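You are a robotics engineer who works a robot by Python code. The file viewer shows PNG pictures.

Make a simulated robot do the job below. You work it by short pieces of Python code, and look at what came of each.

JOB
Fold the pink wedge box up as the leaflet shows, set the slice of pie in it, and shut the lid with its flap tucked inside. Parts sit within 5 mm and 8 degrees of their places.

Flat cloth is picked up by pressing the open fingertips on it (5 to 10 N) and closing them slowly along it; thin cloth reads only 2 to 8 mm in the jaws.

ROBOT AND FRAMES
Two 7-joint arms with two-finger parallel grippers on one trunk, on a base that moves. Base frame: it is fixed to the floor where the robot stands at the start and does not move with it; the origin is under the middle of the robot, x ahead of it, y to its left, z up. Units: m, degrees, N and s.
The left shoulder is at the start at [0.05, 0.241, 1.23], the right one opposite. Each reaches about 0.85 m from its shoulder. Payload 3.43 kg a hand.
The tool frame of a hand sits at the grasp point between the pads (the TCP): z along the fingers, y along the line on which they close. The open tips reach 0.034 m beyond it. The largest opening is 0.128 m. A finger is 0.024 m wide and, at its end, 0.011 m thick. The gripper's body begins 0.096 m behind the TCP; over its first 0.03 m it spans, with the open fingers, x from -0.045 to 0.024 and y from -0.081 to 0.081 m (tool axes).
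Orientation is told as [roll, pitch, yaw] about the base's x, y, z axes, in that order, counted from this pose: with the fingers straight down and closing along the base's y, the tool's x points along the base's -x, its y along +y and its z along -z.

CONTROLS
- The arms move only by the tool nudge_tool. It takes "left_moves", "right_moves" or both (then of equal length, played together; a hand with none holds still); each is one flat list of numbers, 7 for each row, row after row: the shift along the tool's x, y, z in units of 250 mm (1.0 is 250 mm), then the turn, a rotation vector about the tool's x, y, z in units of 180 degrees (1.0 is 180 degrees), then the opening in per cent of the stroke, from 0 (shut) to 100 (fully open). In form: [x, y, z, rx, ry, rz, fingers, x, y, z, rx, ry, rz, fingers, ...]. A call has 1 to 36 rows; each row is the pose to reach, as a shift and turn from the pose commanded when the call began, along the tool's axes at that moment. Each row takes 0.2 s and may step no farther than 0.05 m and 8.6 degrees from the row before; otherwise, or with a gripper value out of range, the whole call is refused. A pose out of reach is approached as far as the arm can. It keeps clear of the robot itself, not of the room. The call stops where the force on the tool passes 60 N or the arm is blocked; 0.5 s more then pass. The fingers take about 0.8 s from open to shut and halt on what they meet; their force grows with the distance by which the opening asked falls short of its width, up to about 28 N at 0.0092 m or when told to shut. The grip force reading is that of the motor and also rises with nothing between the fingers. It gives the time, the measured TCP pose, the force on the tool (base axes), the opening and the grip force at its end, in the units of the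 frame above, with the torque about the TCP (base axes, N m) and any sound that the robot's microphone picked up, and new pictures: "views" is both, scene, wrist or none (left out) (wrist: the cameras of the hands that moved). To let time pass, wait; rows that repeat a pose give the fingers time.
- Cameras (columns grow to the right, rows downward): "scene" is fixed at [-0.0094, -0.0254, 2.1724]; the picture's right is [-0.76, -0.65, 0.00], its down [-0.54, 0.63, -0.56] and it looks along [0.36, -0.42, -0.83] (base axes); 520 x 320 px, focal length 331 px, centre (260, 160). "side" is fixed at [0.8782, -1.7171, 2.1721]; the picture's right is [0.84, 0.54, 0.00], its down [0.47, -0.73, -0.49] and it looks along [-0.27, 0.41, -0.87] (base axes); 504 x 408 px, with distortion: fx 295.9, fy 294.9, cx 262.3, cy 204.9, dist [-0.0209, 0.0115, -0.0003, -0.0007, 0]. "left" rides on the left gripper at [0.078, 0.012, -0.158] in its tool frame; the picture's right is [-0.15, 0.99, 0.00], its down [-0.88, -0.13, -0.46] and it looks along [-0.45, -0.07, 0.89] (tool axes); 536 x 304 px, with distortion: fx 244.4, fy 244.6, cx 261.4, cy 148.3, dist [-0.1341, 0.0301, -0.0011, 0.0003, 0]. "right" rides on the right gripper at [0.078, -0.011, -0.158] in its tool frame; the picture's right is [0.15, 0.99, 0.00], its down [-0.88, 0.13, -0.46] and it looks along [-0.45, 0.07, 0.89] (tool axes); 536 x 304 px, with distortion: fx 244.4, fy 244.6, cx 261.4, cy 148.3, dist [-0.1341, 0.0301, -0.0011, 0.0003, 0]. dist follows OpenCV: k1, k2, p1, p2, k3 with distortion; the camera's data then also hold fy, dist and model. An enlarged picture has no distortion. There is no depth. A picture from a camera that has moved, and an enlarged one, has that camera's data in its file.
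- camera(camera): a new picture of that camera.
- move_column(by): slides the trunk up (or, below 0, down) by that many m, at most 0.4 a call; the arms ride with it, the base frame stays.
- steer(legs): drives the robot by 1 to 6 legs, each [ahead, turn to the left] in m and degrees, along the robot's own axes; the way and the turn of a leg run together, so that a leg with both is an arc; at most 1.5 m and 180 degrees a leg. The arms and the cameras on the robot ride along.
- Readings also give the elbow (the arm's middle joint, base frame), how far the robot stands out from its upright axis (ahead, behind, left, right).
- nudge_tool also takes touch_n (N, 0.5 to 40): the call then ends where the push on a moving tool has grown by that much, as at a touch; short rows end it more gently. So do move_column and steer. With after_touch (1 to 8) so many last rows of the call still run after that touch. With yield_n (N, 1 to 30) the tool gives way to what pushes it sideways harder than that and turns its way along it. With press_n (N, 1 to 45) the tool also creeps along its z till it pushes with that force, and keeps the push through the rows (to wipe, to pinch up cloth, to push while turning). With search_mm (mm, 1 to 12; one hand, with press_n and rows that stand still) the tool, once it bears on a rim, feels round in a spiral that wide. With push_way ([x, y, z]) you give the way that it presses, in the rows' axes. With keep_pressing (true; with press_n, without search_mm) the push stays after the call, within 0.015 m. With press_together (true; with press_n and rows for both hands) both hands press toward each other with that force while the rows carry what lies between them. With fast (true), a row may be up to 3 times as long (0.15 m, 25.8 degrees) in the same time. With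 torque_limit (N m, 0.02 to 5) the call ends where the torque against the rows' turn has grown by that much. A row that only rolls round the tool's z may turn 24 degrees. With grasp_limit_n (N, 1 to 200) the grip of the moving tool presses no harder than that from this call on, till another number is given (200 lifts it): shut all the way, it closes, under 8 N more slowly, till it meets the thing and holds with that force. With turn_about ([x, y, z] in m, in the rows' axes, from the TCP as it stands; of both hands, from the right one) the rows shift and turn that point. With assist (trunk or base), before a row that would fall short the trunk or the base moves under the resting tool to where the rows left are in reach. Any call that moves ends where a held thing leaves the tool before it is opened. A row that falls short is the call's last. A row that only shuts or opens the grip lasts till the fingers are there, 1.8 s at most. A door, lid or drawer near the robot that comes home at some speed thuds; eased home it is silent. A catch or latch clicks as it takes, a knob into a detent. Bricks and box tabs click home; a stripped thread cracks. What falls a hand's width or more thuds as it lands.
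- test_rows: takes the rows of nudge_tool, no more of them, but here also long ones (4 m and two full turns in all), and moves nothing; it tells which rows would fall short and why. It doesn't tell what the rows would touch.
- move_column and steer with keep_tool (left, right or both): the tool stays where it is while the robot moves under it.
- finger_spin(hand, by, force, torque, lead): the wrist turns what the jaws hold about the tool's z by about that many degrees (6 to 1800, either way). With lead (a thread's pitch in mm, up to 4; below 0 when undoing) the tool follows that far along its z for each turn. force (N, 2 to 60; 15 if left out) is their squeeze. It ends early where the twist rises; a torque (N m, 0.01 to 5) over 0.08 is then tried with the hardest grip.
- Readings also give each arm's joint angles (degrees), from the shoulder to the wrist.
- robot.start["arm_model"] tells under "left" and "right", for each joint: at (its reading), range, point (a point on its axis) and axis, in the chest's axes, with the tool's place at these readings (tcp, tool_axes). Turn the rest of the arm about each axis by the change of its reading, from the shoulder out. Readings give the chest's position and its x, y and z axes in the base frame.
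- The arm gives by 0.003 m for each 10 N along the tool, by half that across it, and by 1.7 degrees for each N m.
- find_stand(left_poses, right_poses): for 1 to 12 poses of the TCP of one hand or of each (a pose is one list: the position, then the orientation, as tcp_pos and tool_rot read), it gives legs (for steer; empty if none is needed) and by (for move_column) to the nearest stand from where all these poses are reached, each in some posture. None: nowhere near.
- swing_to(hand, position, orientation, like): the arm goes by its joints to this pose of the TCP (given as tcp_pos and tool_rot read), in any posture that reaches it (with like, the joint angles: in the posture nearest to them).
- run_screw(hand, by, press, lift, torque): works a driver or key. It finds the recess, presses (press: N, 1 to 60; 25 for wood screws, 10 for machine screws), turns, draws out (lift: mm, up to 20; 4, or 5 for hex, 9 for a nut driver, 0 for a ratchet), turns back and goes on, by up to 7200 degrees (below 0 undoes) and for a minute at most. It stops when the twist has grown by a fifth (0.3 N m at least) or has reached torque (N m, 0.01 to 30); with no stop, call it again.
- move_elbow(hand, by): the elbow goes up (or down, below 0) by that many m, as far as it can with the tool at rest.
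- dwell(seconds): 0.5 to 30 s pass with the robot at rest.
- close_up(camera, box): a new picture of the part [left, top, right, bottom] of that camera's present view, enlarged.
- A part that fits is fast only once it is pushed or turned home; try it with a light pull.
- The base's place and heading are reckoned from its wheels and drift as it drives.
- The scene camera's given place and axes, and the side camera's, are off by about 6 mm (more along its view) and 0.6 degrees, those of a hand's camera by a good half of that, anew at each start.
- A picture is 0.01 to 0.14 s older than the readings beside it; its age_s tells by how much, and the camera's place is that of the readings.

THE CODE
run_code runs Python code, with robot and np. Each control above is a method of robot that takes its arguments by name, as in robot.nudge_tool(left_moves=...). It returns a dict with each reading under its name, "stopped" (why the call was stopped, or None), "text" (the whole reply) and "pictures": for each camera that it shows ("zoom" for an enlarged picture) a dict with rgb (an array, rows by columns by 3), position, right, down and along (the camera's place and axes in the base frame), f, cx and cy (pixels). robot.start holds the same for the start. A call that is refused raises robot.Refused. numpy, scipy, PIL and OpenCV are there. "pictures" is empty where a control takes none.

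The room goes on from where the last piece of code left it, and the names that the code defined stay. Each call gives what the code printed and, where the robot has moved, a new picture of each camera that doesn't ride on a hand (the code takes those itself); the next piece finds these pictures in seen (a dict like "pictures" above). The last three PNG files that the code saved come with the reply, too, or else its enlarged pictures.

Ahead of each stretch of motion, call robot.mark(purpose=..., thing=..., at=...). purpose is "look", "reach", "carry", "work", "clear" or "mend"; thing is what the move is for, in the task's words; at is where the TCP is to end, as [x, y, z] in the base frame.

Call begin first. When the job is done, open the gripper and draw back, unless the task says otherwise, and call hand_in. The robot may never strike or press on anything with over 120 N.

Request:
begin()

```text
The code runs in /workdir/runs/start0.
time: 0.0
left_tcp_pos: [0.6075, 0.0981, 0.891]
left_tool_rot: [0.0, 0.1, 0.0]
left_force: [0.2, -0.4, 0.3]
left_moment: [0.02, 0.0, -0.04]
left_width: 0.1282
left_finger_force: 0.0
left_joint angles: [60.7, -6.0, -24.9, 41.2, 18.9, -99.7, 21.1]
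left_elbow: [0.3279, 0.2, 1.097]
right_tcp_pos: [0.2579, -0.5612, 1.1636]
right_tool_rot: [0.1, 0.0, -0.1]
right_force: [0.1, 0.5, -0.4]
right_moment: [0.03, 0.03, 0.02]
right_width: 0.128
right_finger_force: 0.1
right_joint angles: [32.5, 128.5, -33.2, 101.4, 122.1, -88.9, -10.3]
right_elbow: [-0.0335, -0.4918, 1.3938]
trunk travel left (down, up): [-0.401, 0.0]
robot x, y, heading: [-0.002, -0.0004, 0.1]
stands out: [0.653, 0.28, 0.297, 0.642]
chest position: [-0.0007, 0.0006, 1.2295]
chest axes: [[1.0, 0.0, 0.0], [0.0, 1.0, 0.0], [0.0, 0.0, 1.0]]
at 0 s; pictures: scene, side
```

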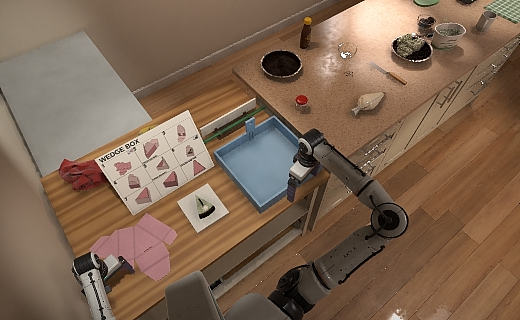

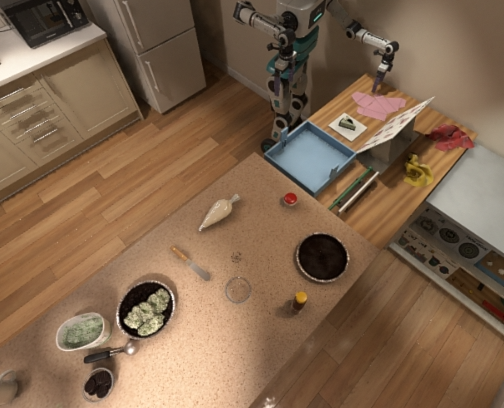

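```python
from PIL import Image
import cv2
print(robot.start.keys())
print(robot.start['arm_model'])
def save(p, name, scale=1):
    im = Image.fromarray(p['rgb'])
    if scale!=1: im = im.resize((int(im.width*scale), int(im.height*scale)), Image.LANCZOS)
    im.save(name)
r = robot.close_up(camera='scene', box=[90,105,220,220])
print(r['text']); p=r['pictures']['zoom']; print(p['rgb'].shape, {k:v for k,v in p.items() if k!='rgb'})
save(p,'leaf.png',2)
r = robot.close_up(camera='scene', box=[80,200,190,290])
pz=r['pictures']['zoom']; save(pz,'box.png',2)
r = robot.camera(camera='left'); pl=r['pictures']['left']; save(pl,'left.png',2)
print({k:v for k,v in pl.items() if k!='rgb'})
```

```text
dict_keys(['stopped', 'text', 'time', 'left_tcp_pos', 'left_tool_rot', 'left_force', 'left_moment', 'left_width', 'left_finger_force', 'left_joint angles', 'left_elbow', 'right_tcp_pos', 'right_tool_rot', 'right_force', 'right_moment', 'right_width', 'right_finger_force', 'right_joint angles', 'right_elbow', 'trunk travel left (down, up)', 'robot x, y, heading', 'stands out', 'chest position', 'chest axes', 'pictures', 'arm_model'])
{'left': {'at': [60.66, -6.04, -24.87, 41.22, 18.94, -99.72, 21.09], 'range': [[-66.0, 170.0], [-23.0, 147.0], [-147.0, 147.0], [2.0, 144.0], [-164.0, 164.0], [-115.0, 115.0], [-172.0, 172.0]], 'point': [[0.05, 0.1768, 0.0], [0.05, 0.2412, 0.0], [0.1306, 0.2314, -0.0453], [0.3268, 0.2002, -0.1348], [0.4204, 0.171, -0.1372], [0.608, 0.0986, -0.1028], [0.608, 0.0986, -0.1578]], 'axis': [[0.0, -1.0, 0.0], [0.49, 0.0, 0.8717], [-0.8669, 0.1052, 0.4873], [-0.2893, -0.9022, -0.3198], [-0.9196, 0.3548, -0.1689], [-0.3599, -0.933, 0.0], [-0.0001, 0.0001, 1.0]], 'slides': [False, False, False, False, False, False, False], 'tcp': [0.6081, 0.0986, -0.3388], 'tool_axes':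 [[-1.0, 0.0001, -0.0001], [0.0001, 1.0, -0.0001], [0.0001, -0.0001, -1.0]]}, 'right': {'at': [32.52, 128.52, -33.24, 101.45, 122.12, -88.93, -10.3], 'range': [[-66.0, 170.0], [-23.0, 147.0], [-147.0, 147.0], [2.0, 144.0], [-164.0, 164.0], [-115.0, 115.0], [-172.0, 172.0]], 'point': [[0.05, -0.1767, 0.0], [0.05, -0.2411, 0.0], [0.0189, -0.3139, 0.0488], [-0.0351, -0.4905, 0.1645], [0.0565, -0.5244, 0.1735], [0.2572, -0.561, 0.1698], [0.2572, -0.561, 0.1148]], 'axis': [[0.0, -1.0, 0.0], [-0.8432, 0.0, -0.5376], [-0.3348, -0.7824, 0.5251], [0.1104, 0.5209, 0.8465], [0.9836, -0.1793, -0.0179], [-0.1793, -0.9838, 0.0005], [0.0007, -0.0007, -1.0]], 'slides': [False, False, False, False, False, False, False], 'tcp': [0.2573, -0.5612, -0.0662], 'tool_axes': [[-1.0, 0.0005, -0.0007], [0.0005, 1.0, -0.0007], [0.0007, -0.0007, -1.0]]}}
2.78 times; it has an f, cx and cy of its own
(320, 520, 3) {'position': array([-0.0094, -0.0254,  2.1724]), 'right': array([-0.7595, -0.6505,  0.    ]), 'down': array([-0.5408,  0.6314, -0.5558]), 'along': array([ 0.3616, -0.4221, -0.8313]), 'f': 921.8, 'cx': 552.2, 'cy': 153.0, 'age_s': 0.041}
{'position': array([0.5317, 0.1114, 1.0506]), 'right': array([ 1.469e-01,  9.891e-01, -2.000e-04]), 'down': array([ 0.8806, -0.1306,  0.4554]), 'along': array([ 0.4505, -0.067 , -0.8903]), 'f': 244.4, 'cx': 261.4, 'cy': 148.3, 'fy': 244.6, 'dist': array([-0.1341,  0.0301, -0.0011,  0.0003,  0.    ]), 'model': 'radial', 'age_s': 0.037}
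at 0 s; pictures: leaf.png, box.png, left.png
```

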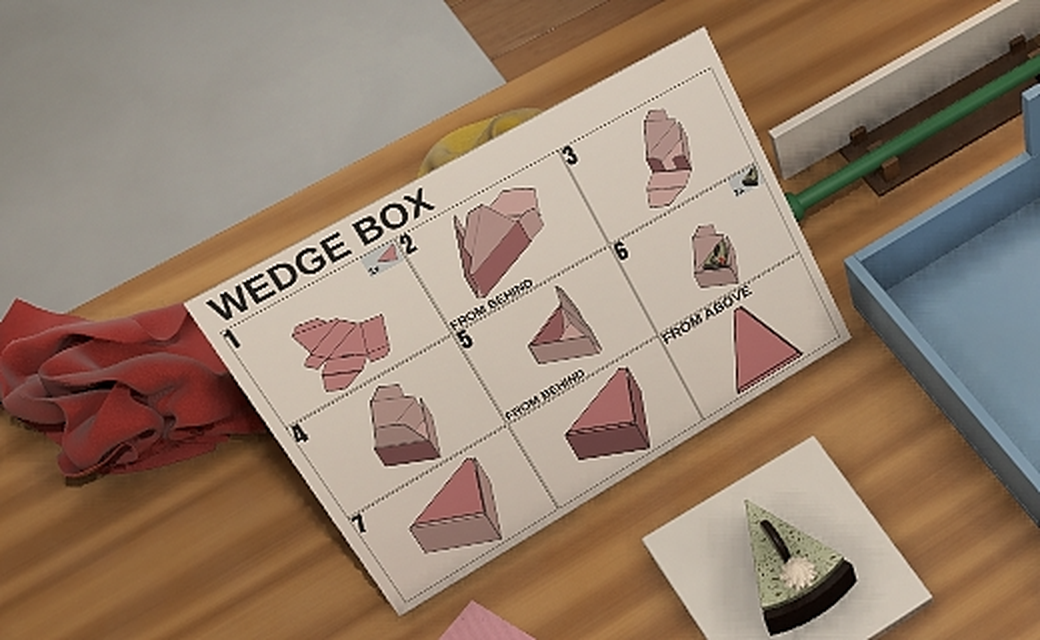

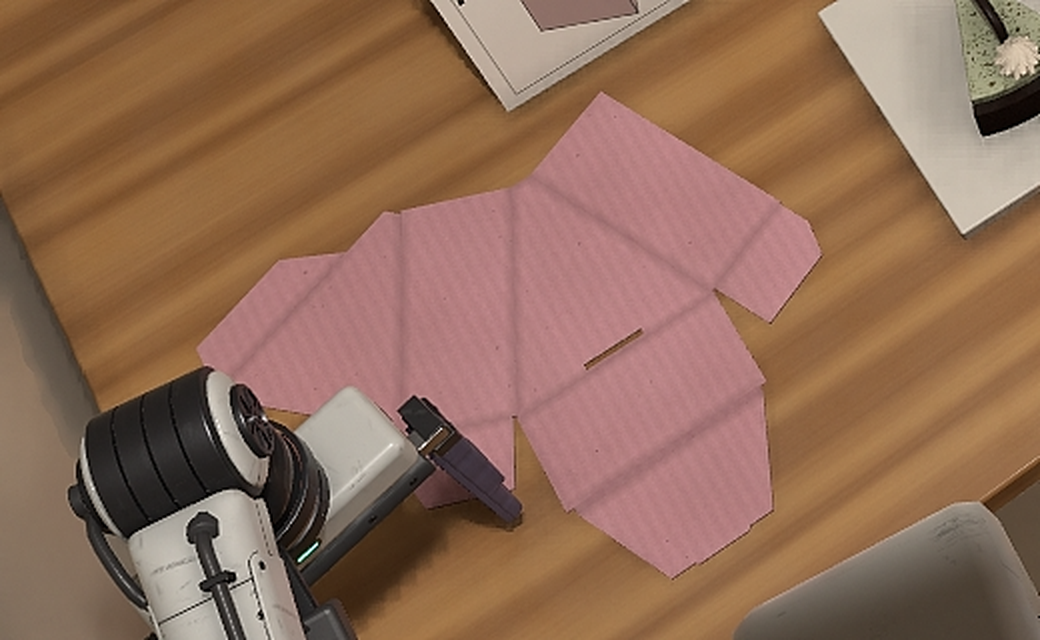

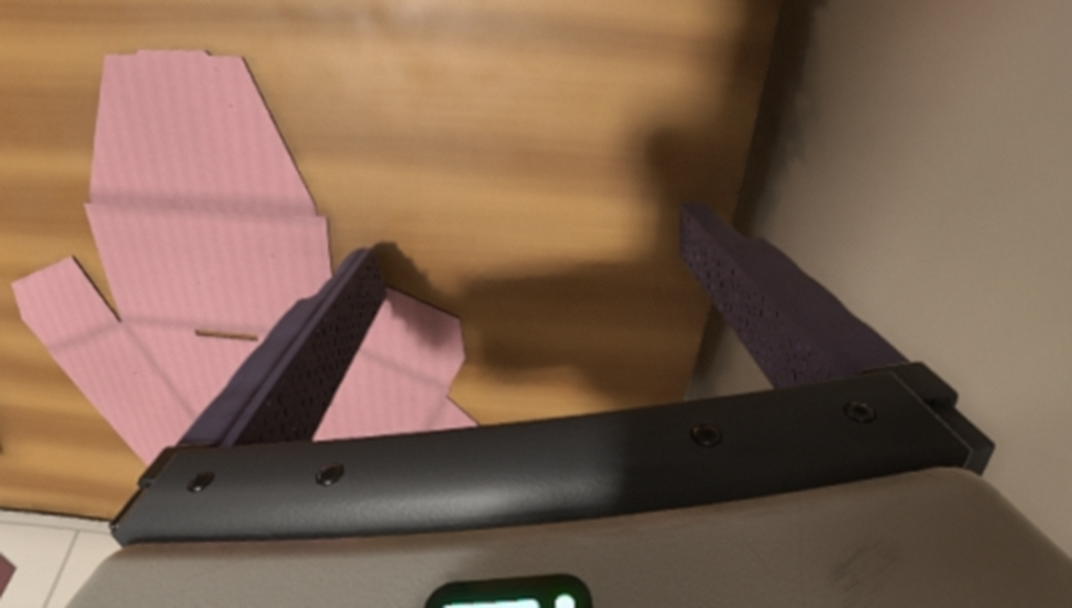

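```python
def zoom(cam, box):
    r = robot.close_up(camera=cam, box=box)
    return r['pictures']['zoom']
def ray(p,u,v):
    if 'dist' in p and p.get('dist') is not None:
        K=np.array([[p['f'],0,p['cx']],[0,p.get('fy',p['f']),p['cy']],[0,0,1]])
        x,y=cv2.undistortPointsIter(np.array([[[u,v]]],float),K,np.array(p['dist'],float),None,None,(3,100,1e-9))[0,0]
    else:
        x=(u-p['cx'])/p['f']; y=(v-p['cy'])/p.get('fy',p['f'])
    d=np.array(p['along'])+x*np.array(p['right'])+y*np.array(p['down'])
    return np.array(p['position']), d/np.linalg.norm(d)
def onz(p,u,v,z):
    o,d=ray(p,u,v); return o+d*(z-o[2])/d[2]
def proj(p,X):
    X=np.atleast_2d(X).astype(float)
    d=X-np.array(p['position'])
    x=d@np.array(p['right']); y=d@np.array(p['down']); z=d@np.array(p['along'])
    x=x/z;y=y/z
    if p.get('dist') is not None:
        k1,k2,p1,p2,k3=p['dist']; r2=x*x+y*y
        s=1+k1*r2+k2*r2**2+k3*r2**3
        x,y=x*s+2*p1*x*y+p2*(r2+2*x*x), y*s+p1*(r2+2*y*y)+2*p2*x*y
    return np.stack([p['cx']+p['f']*x,p['cy']+p.get('fy',p['f'])*y],-1)
def tri(obs):
    A=np.zeros((3,3));b=np.zeros(3);rs=[]
    for p,u,v in obs:
        o,d=ray(p,u,v);M=np.eye(3)-np.outer(d,d);A+=M;b+=M@o;rs.append((o,M))
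    X=np.linalg.solve(A,b)
    return X,[float(np.linalg.norm(M@(X-o))) for o,M in rs]
S0=robot.start['pictures']['scene']; D0=robot.start['pictures']['side']
# leaflet corners in scene px
cs=np.array([[185,302],[706,27],[850,337],[400,615]])/2
cs=(cs-[p['cx'],p['cy']])/p['f']   # normalised
W,H=1800,1300
Hm=cv2.getPerspectiveTransform(np.float32([[0,0],[W,0],[W,H],[0,H]]),np.float32(cs))
acc=np.zeros((H,W,3));wt=np.zeros((H,W,1))
for cx in (120,150,180,205):
  for cy in (125,150,175,200):
    z=zoom('scene',[cx-33,cy-20,cx+33,cy+20])
    K=np.array([[z['f'],0,z['cx']],[0,z['f'],z['cy']],[0,0,1]])
    w=cv2.warpPerspective(z['rgb'].astype(np.float32),K@Hm,(W,H),flags=cv2.INTER_CUBIC|cv2.WARP_INVERSE_MAP)
    m=np.zeros(z['rgb'].shape[:2],np.float32);m[4:-4,4:-4]=1
    m=cv2.warpPerspective(m,K@Hm,(W,H),flags=cv2.INTER_NEAREST|cv2.WARP_INVERSE_MAP)[...,None]
    acc+=w*m;wt+=m
L=np.clip(acc/np.maximum(wt,1),0,255).astype(np.uint8)
Image.fromarray(L).save('leaf_all.png')
Image.fromarray(L[130:900,:1200]).resize((1600,1026),Image.LANCZOS).save('leaf_a.png')
Image.fromarray(L[130:900,600:]).resize((1600,1026),Image.LANCZOS).save('leaf_b.png')
```

```text
at 0 s; pictures: leaf_all.png, leaf_a.png, leaf_b.png
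```

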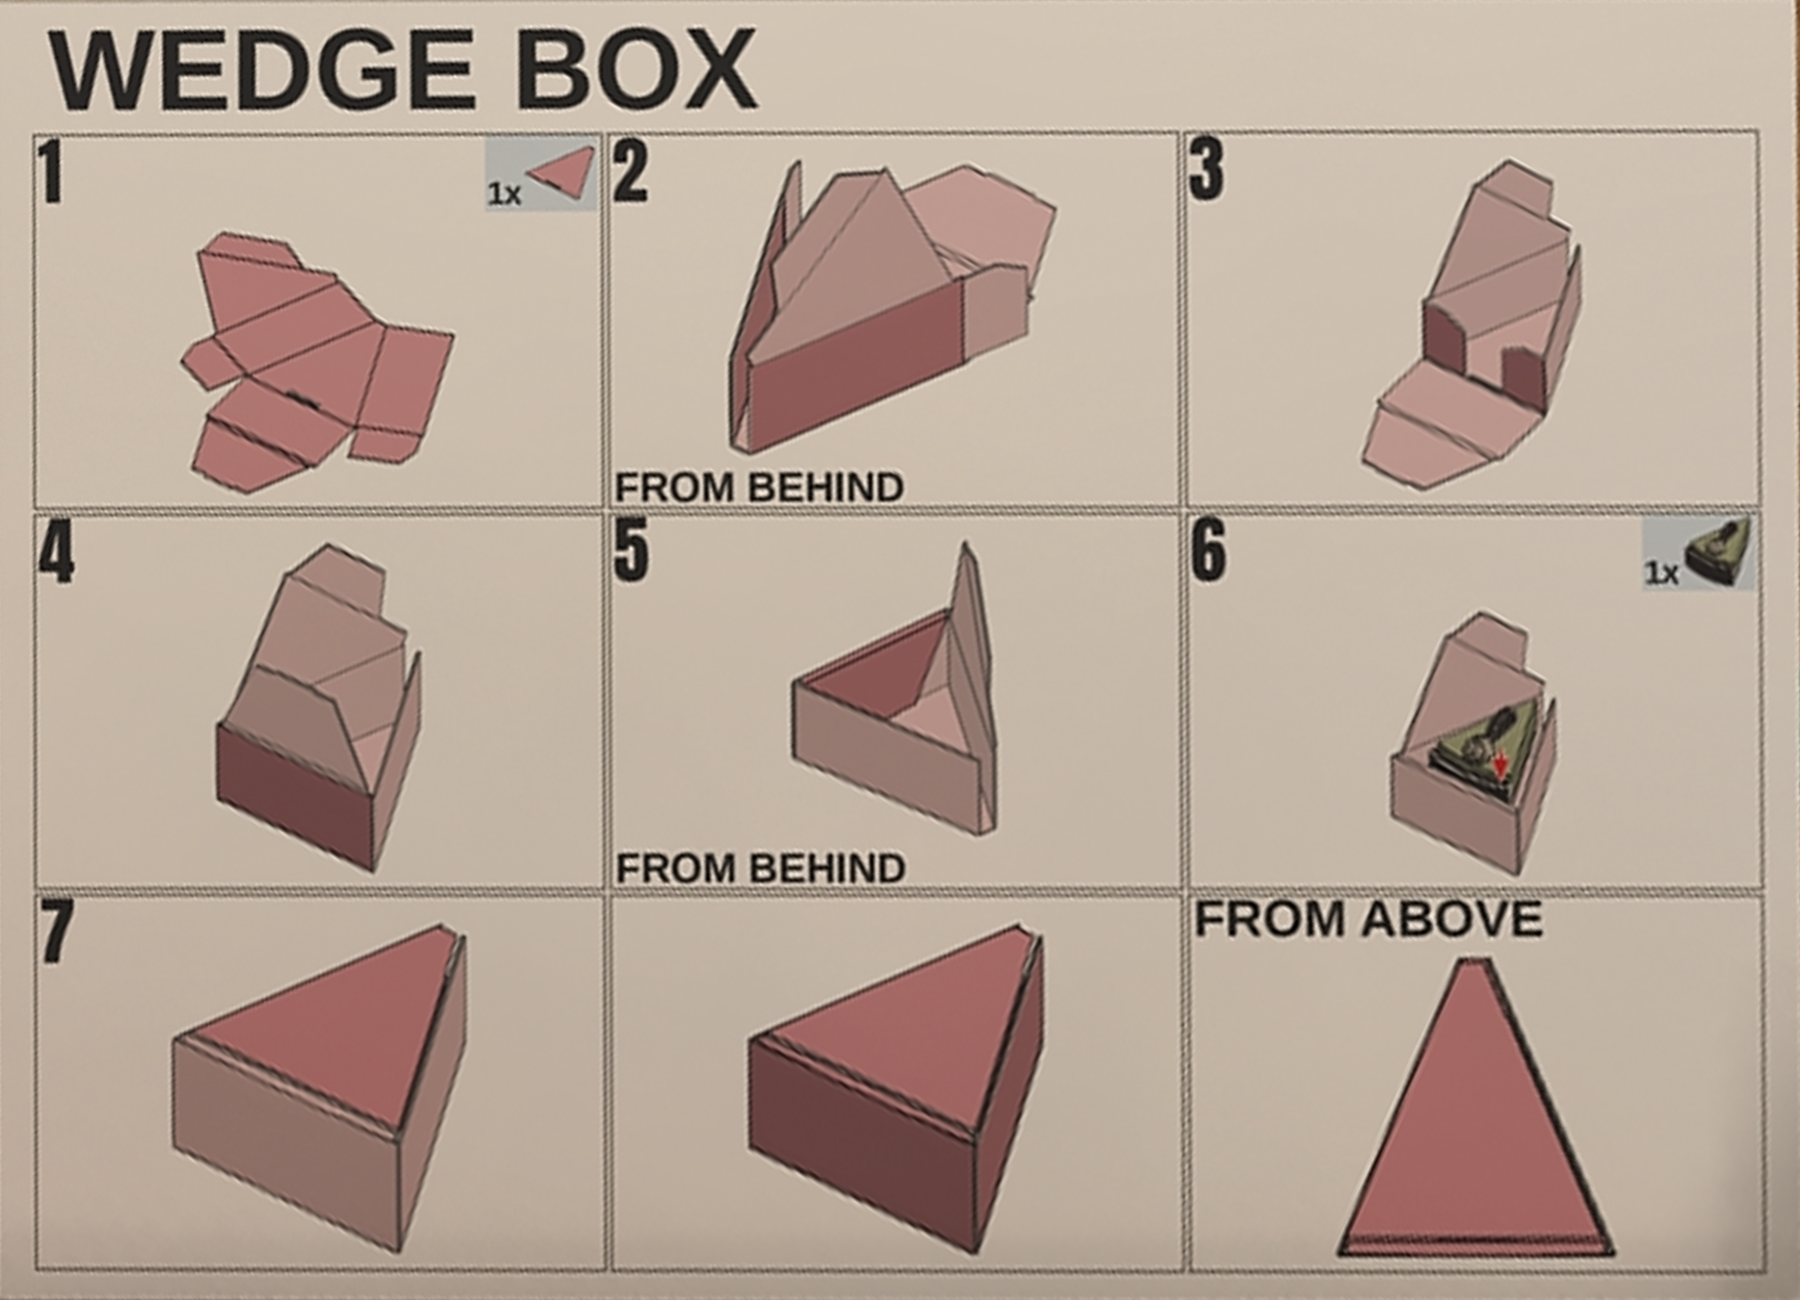

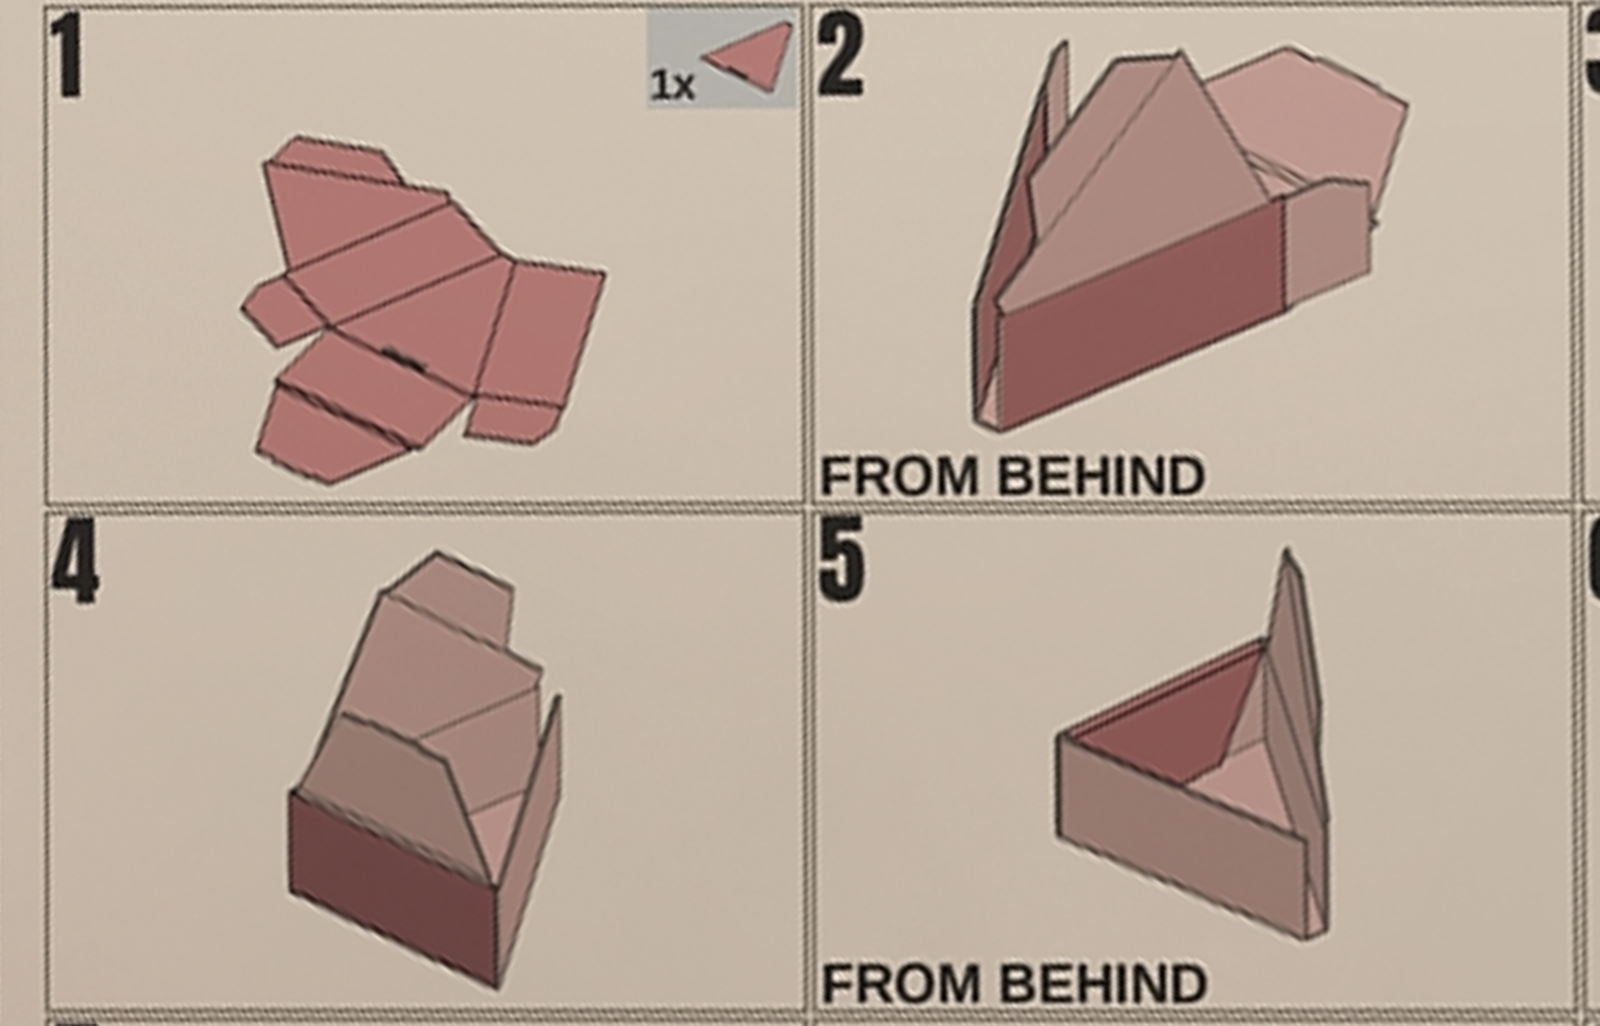

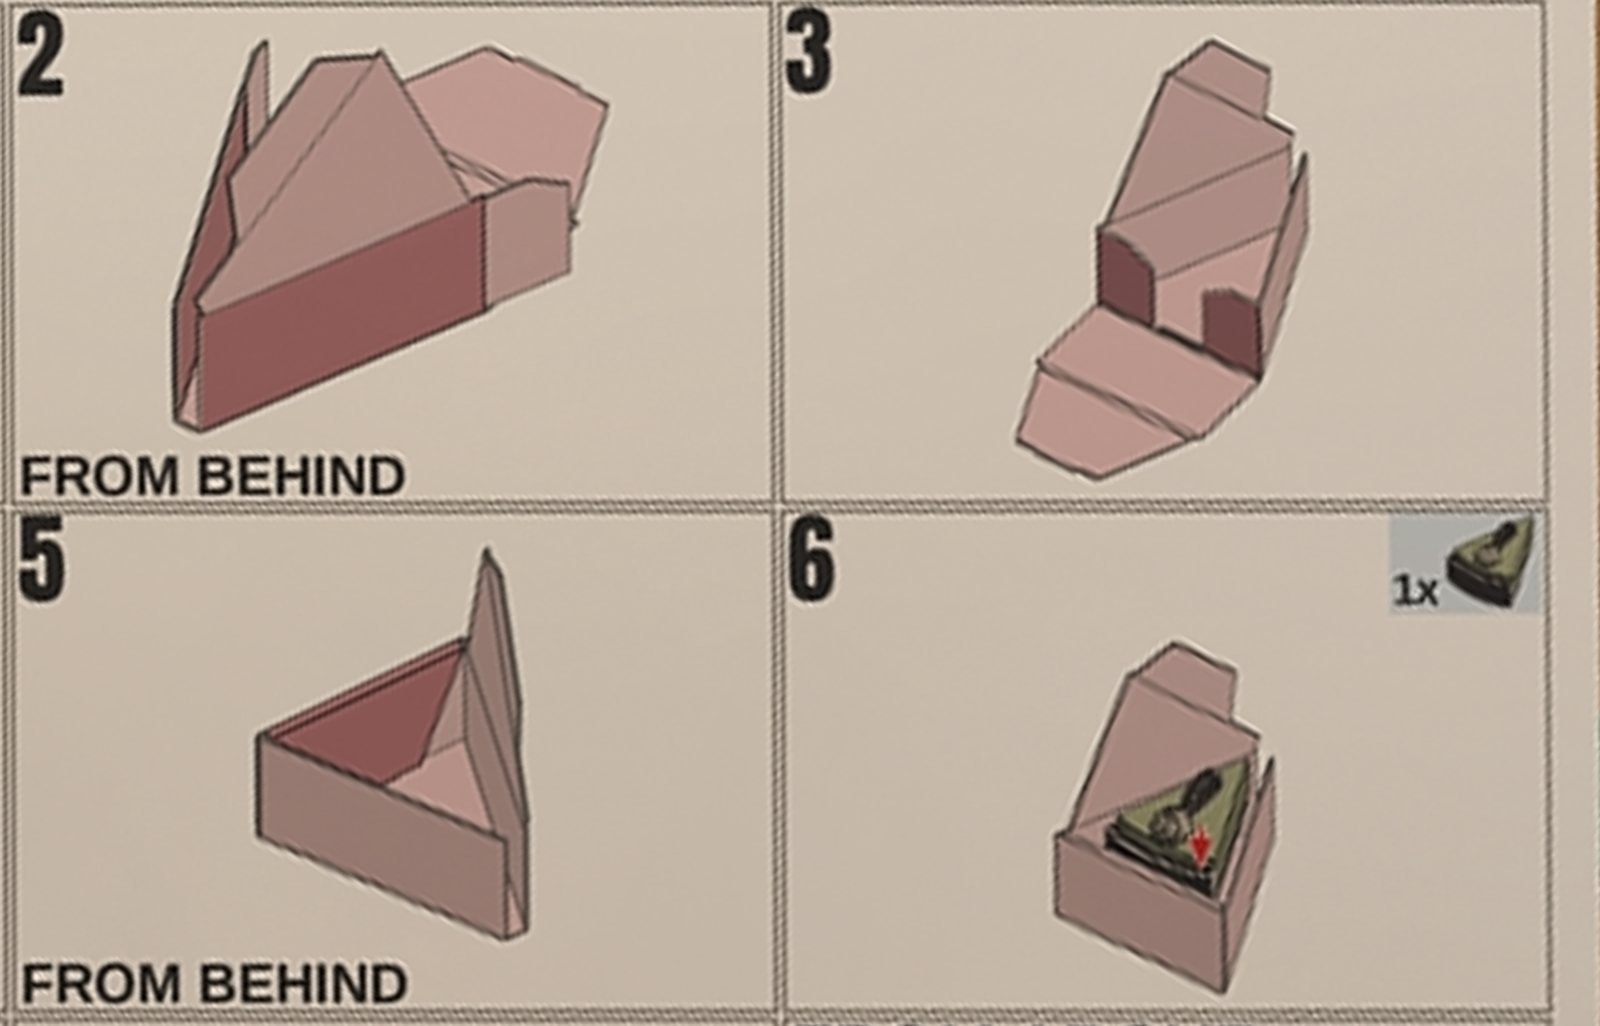

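```python
zs=zoom('scene',[80,205,190,285]); save(zs,'a.png',3)
zd=zoom('side',[340,75,415,135]); save(zd,'b.png',3); print(zd['rgb'].shape)
zl=zoom('left',[0,10,260,240]); save(zl,'c.png',3); print(zl['rgb'].shape,{k:v for k,v in zl.items() if k!='rgb'})
```

```text
(408, 504, 3)
(306, 536, 3) {'position': array([0.5317, 0.1114, 1.0506]), 'right': array([ 1.469e-01,  9.891e-01, -2.000e-04]), 'down': array([ 0.8806, -0.1306,  0.4554]), 'along': array([ 0.4505, -0.067 , -0.8903]), 'f': 278.3, 'cx': 369.1, 'cy': 183.7, 'age_s': 0.037}
at 0 s; pictures: a.png, b.png, c.png
```

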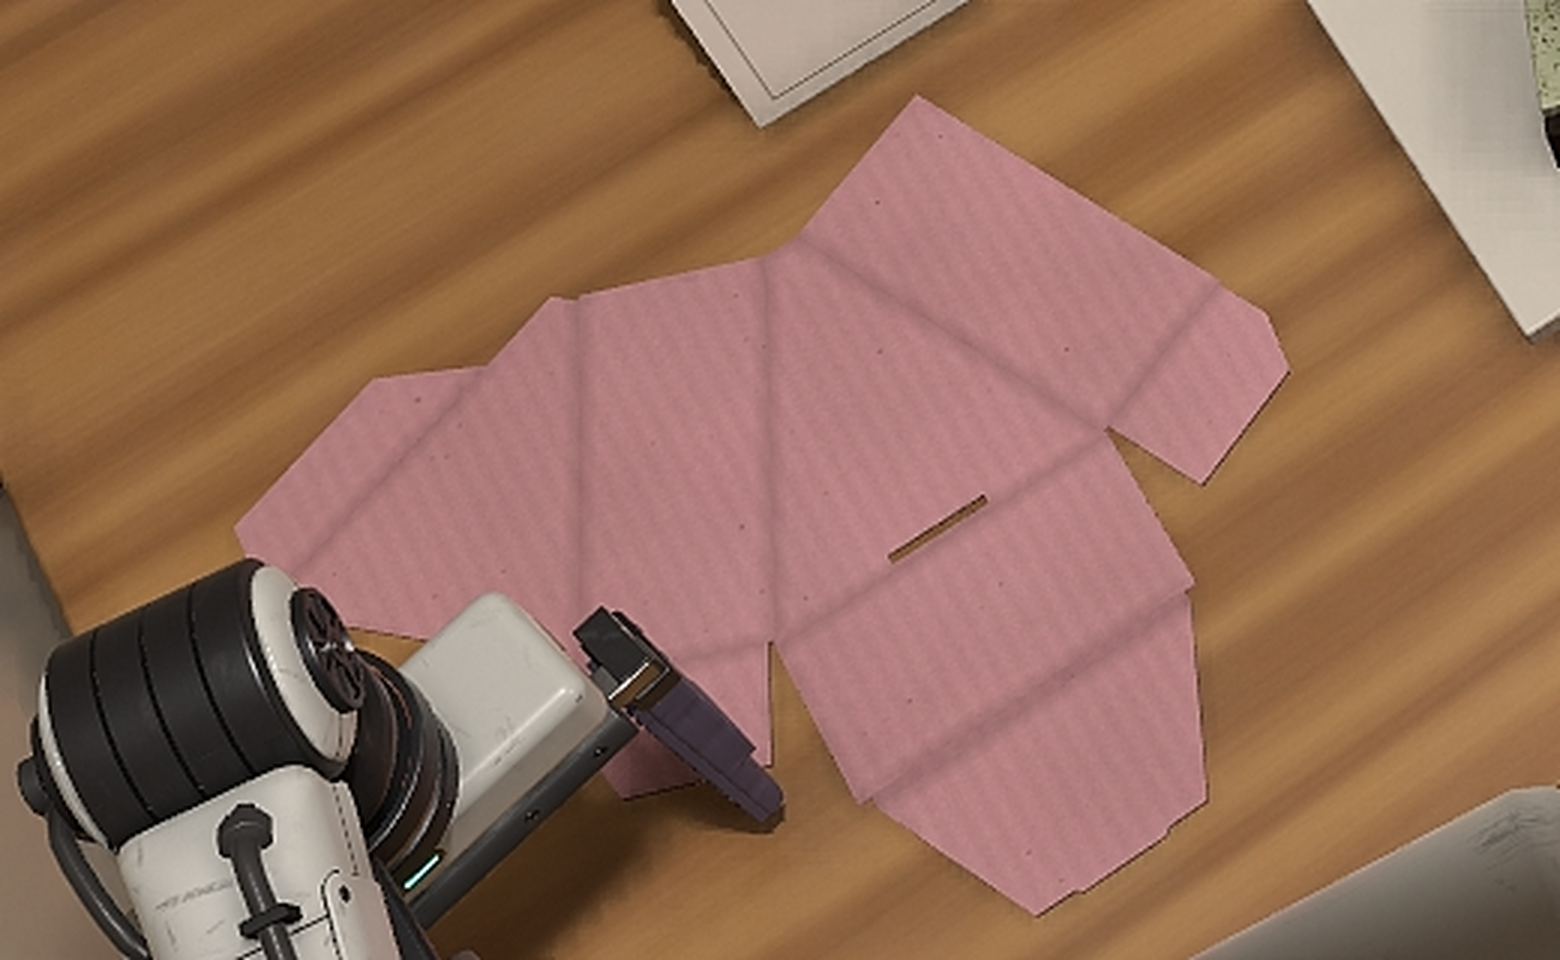

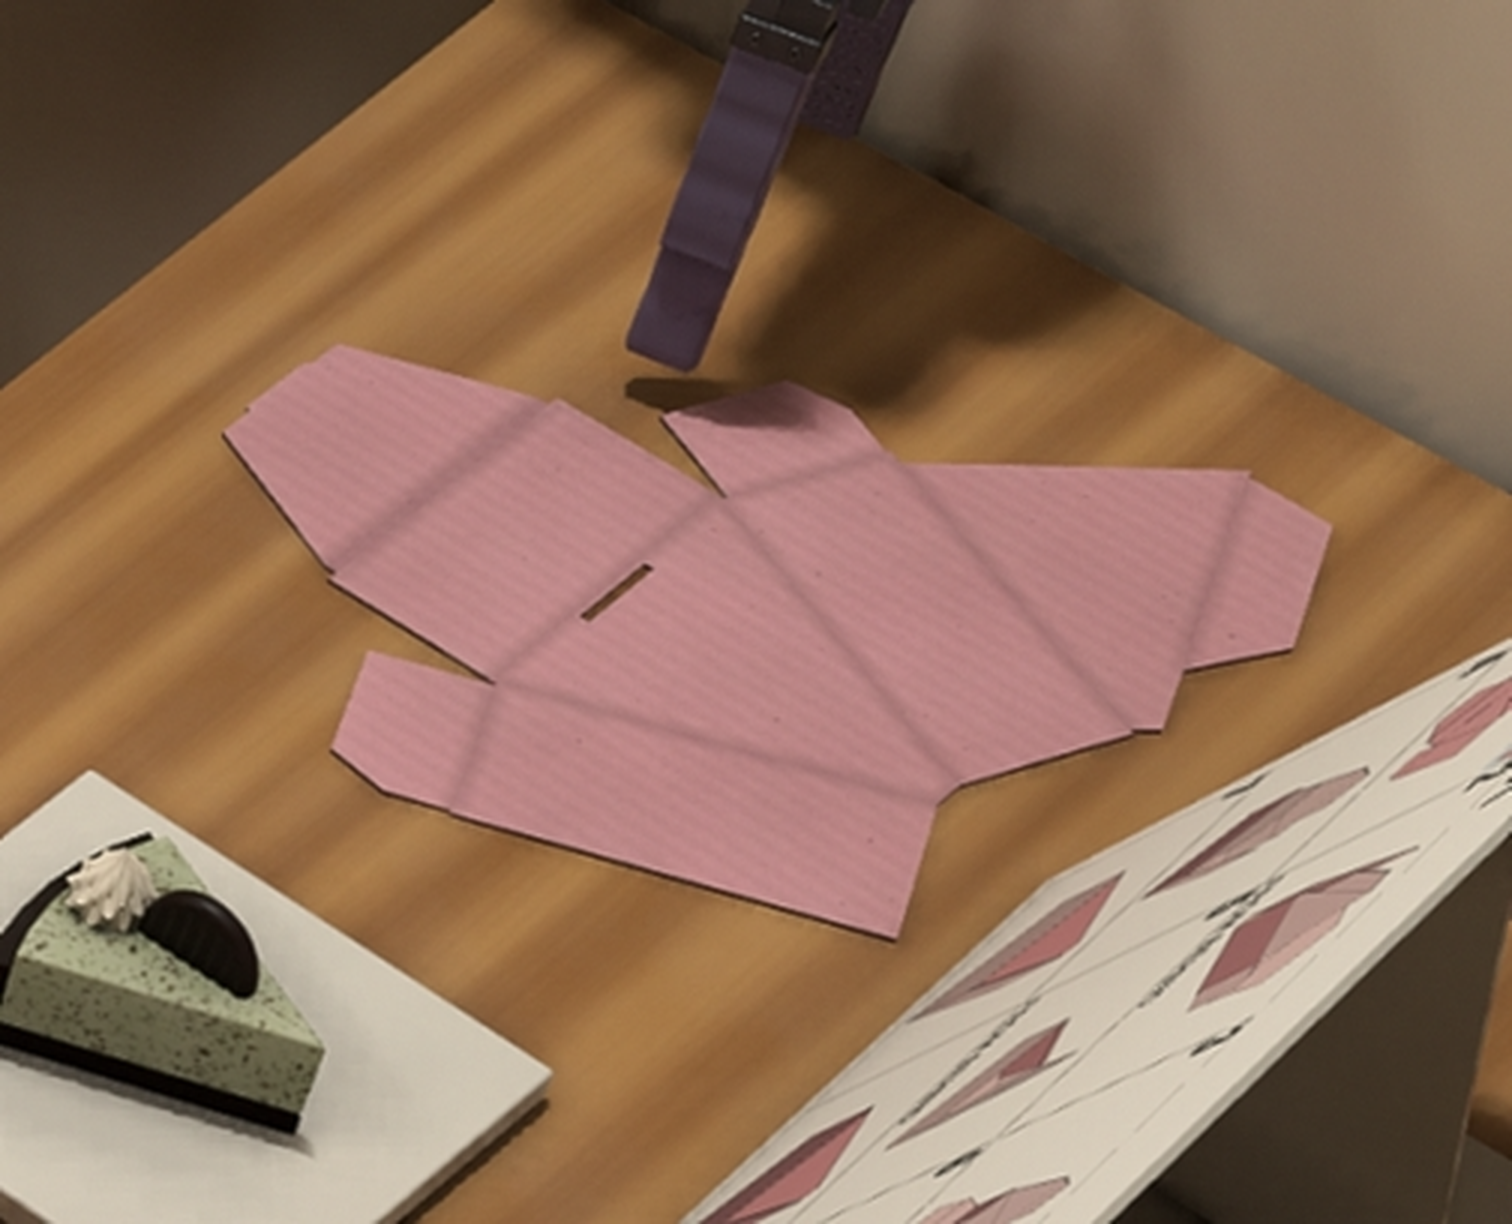

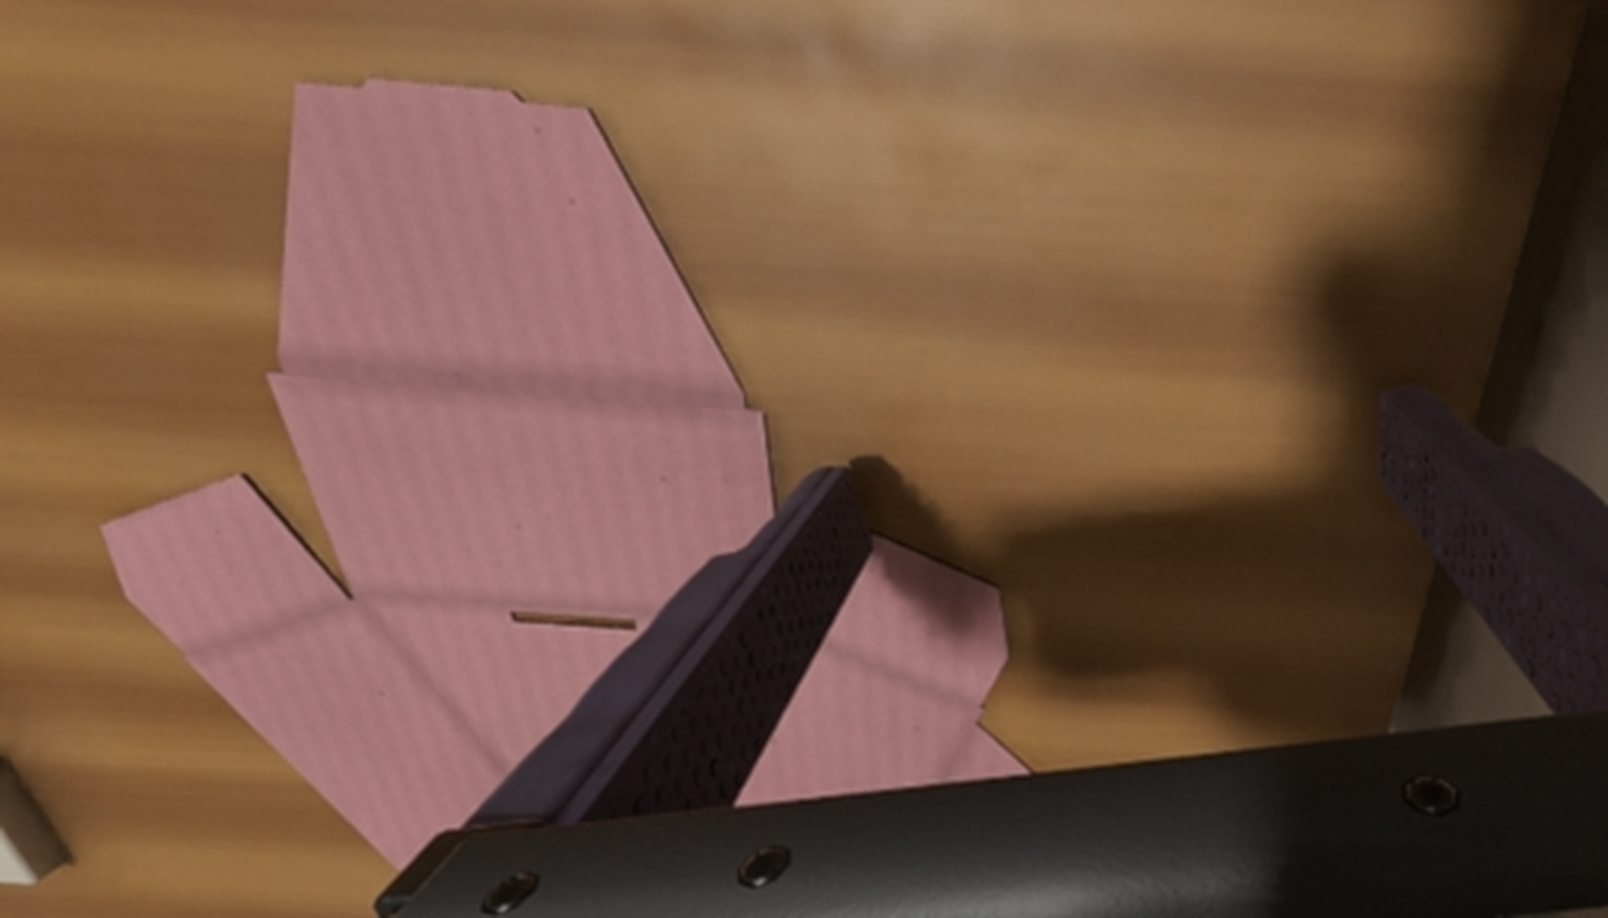

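```python
np.set_printoptions(precision=4,suppress=True,linewidth=160)
def q(p,u,v,s=3): return (p,(u+0.5)/s-0.5,(v+0.5)/s-0.5)
pts={
'inR':((1208,800),(222,433),(296,84)),
'inL':((1036,914),(338,345),(588,108)),
'topR':((1195,582),(327,579),(267,374)),
'topL':((862,804),(558,400),(764,411)),
'baseR':((1108,428),(495,682),(353,599)),
'baseL':((774,641),(725,497),None),
'earR0':((1202,483),(368,651),(243,474)),
'earR1':((1290,371),(331,748),(101,526)),
'earR2':((1268,314),(385,792),(126,595)),
'slotR':((986,497),(585,618),(513,616)),
'slotL':((890,559),(648,566),(635,625)),
'wallRtip':((918,95),(896,937),None),
'tipR':((802,237),(937,802),None),
'tipL':((765,258),(960,784),None),
'wallLtip':((579,298),(1132,732),None),
'lidtip':((552,297),(1163,728),None),
'flap0':((485,366),(1185,669),None),
'flap1':((373,379),(1294,647),None),
'flap2':((234,527),(1332,524),None),
'earL0':((771,765),(661,415),None),
'earL1':((624,798),(785,380),(999,589)),
'earL2':(None,(851,408),(1008,655)),
}
P3={}
for k,v in pts.items():
    obs=[q(c,*x) for c,x in zip((zs,zd,zl),v) if x]
    X,e=tri(obs); P3[k]=X
    s=''
    if len(obs)==3: s=str(tri(obs[:2])[0])
    print(k,X,np.round(e,4),s)
```

```text
inR [ 0.4985 -0.0677  0.8363] [0.004  0.0052 0.0016] [ 0.4994 -0.0679  0.8361]
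inL [ 0.5129 -0.0064  0.8354] [0.0041 0.0052 0.0023] [ 0.514  -0.0074  0.8362]
topR [ 0.5573 -0.1133  0.8367] [0.0037 0.0044 0.0007] [ 0.5576 -0.1134  0.8369]
topL [0.586  0.0087 0.8341] [0.0053 0.005  0.0012] [0.5859 0.0075 0.8356]
baseR [ 0.6224 -0.1289  0.837 ] [0.0046 0.0045 0.0005] [ 0.6222 -0.1294  0.8378]
baseL [ 0.6509 -0.0075  0.8368] [0.0047 0.0047] 
earR0 [ 0.582  -0.1373  0.8366] [0.0041 0.0046 0.0009] [ 0.5823 -0.1377  0.8374]
earR1 [ 0.5899 -0.1846  0.8373] [0.0044 0.0047 0.0004] [ 0.5902 -0.1844  0.837 ]
earR2 [ 0.6119 -0.1934  0.837 ] [0.0045 0.0052 0.0007] [ 0.6123 -0.1933  0.8369]
slotR [ 0.6352 -0.0853  0.8365] [0.0045 0.0043 0.0007] [ 0.635  -0.0861  0.8376]
slotL [ 0.6432 -0.0504  0.8361] [0.0043 0.0037 0.0008] [ 0.6429 -0.051   0.8368]
wallRtip [ 0.7722 -0.1665  0.8381] [0.0043 0.0043] 
tipR [ 0.7607 -0.1042  0.8379] [0.005 0.005] 
tipL [ 0.7642 -0.0909  0.8369] [0.0044 0.0044] 
wallLtip [ 0.8019 -0.0388  0.8368] [0.0042 0.0042] 
lidtip [ 0.8094 -0.0327  0.8374] [0.0044 0.0044] 
flap0 [ 0.8061 -0.0021  0.8367] [0.0041 0.0041] 
flap1 [0.8319 0.0263 0.8369] [0.0042 0.0042] 
flap2 [0.8228 0.0883 0.837 ] [0.0041 0.0041] 
earL0 [0.6181 0.0188 0.8364] [0.0044 0.0044] 
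earL1 [0.647  0.0592 0.8349] [0.0056 0.0035 0.0024] [0.6462 0.057  0.8365]
earL2 [0.6721 0.0598 0.8361] [0.0011 0.0011]
at 0 s; pictures: none, as the robot has not moved
```

```python
ZT=0.836
for k,v in pts.items():
    print(k,[ (onz(*q(c,*x),ZT)[:2] if x else None) for c,x in zip((zs,zd,zl),v)])
def ortho(p,z,x0,x1,y0,y1,res=0.001,grid=0.05):
    xs=np.arange(x1,x0,-res); ys=np.arange(y1,y0,-res)
    X,Y=np.meshgrid(xs,ys,indexing='ij')
    uv=proj(p,np.stack([X.ravel(),Y.ravel(),np.full(X.size,z)],-1)).reshape(X.shape+(2,)).astype(np.float32)
    im=cv2.remap(p['rgb'],uv[...,0],uv[...,1],cv2.INTER_CUBIC).copy()
    if grid:
        for x in np.arange(np.ceil(x0/grid)*grid,x1,grid):
            r=int(round((x1-x)/res)); im[r:r+1,::4]=(255,255,0); cv2.putText(im,'%.2f'%x,(2,r-2),0,0.45,(255,255,255),1)
        for y in np.arange(np.ceil(y0/grid)*grid,y1,grid):
            c=int(round((y1-y)/res)); im[::4,c:c+1]=(255,255,0); cv2.putText(im,'%.2f'%y,(c+2,12),0,0.45,(255,255,255),1)
    return im
z1=zoom('scene',[20,90,340,320]); z2=zoom('side',[250,50,490,260])
Image.fromarray(ortho(z1,ZT,0.3,1.2,-0.9,0.35,0.001,0.1)).save('a.png')
save(z2,'b.png',3)
z3=zoom('side',[220,0,420,160]); save(z3,'c.png',3)
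```

```text
inR [array([ 0.495 , -0.0698]), array([ 0.5028, -0.064 ]), array([ 0.4968, -0.0677])]
inL [array([ 0.5097, -0.0094]), array([ 0.5173, -0.0034]), array([ 0.511 , -0.0049])]
topR [array([ 0.5541, -0.1152]), array([ 0.5605, -0.109 ]), array([ 0.5566, -0.1138])]
topL [array([0.5807, 0.0053]), array([0.5897, 0.0116]), array([0.5852, 0.0109])]
baseR [array([ 0.6186, -0.1313]), array([ 0.6253, -0.1234]), array([ 0.6228, -0.1292])]
baseL [array([ 0.6465, -0.0095]), array([ 0.6542, -0.0021]), None]
earR0 [array([ 0.5787, -0.1396]), array([ 0.5853, -0.1326]), array([ 0.5814, -0.1371])]
earR1 [array([ 0.5861, -0.1863]), array([ 0.5934, -0.1796]), array([ 0.59  , -0.1867])]
earR2 [array([ 0.6079, -0.1953]), array([ 0.6159, -0.1884]), array([ 0.6117, -0.195 ])]
slotR [array([ 0.6314, -0.0879]), array([ 0.638 , -0.0802]), array([ 0.6354, -0.0849])]
slotL [array([ 0.6392, -0.0527]), array([ 0.6457, -0.0464]), array([ 0.6438, -0.0499])]
wallRtip [array([ 0.7689, -0.1683]), array([ 0.7753, -0.1601]), None]
tipR [array([ 0.7565, -0.1063]), array([ 0.7643, -0.0972]), None]
tipL [array([ 0.7601, -0.0927]), array([ 0.7675, -0.0857]), None]
wallLtip [array([ 0.7979, -0.0405]), array([ 0.805 , -0.0336]), None]
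lidtip [array([ 0.8055, -0.0345]), array([ 0.8127, -0.0265]), None]
flap0 [array([ 0.8021, -0.0038]), array([0.8091, 0.0031]), None]
flap1 [array([0.8279, 0.0246]), array([0.8351, 0.0319]), None]
flap2 [array([0.819 , 0.0866]), array([0.8258, 0.0941]), None]
earL0 [array([0.6138, 0.0169]), array([0.6213, 0.0234]), None]
earL1 [array([0.642 , 0.0551]), array([0.6493, 0.0619]), array([0.6477, 0.0615])]
earL2 [None, array([0.6729, 0.061 ]), array([0.671 , 0.0595])]
at 0 s; pictures: a.png, b.png, c.png
```

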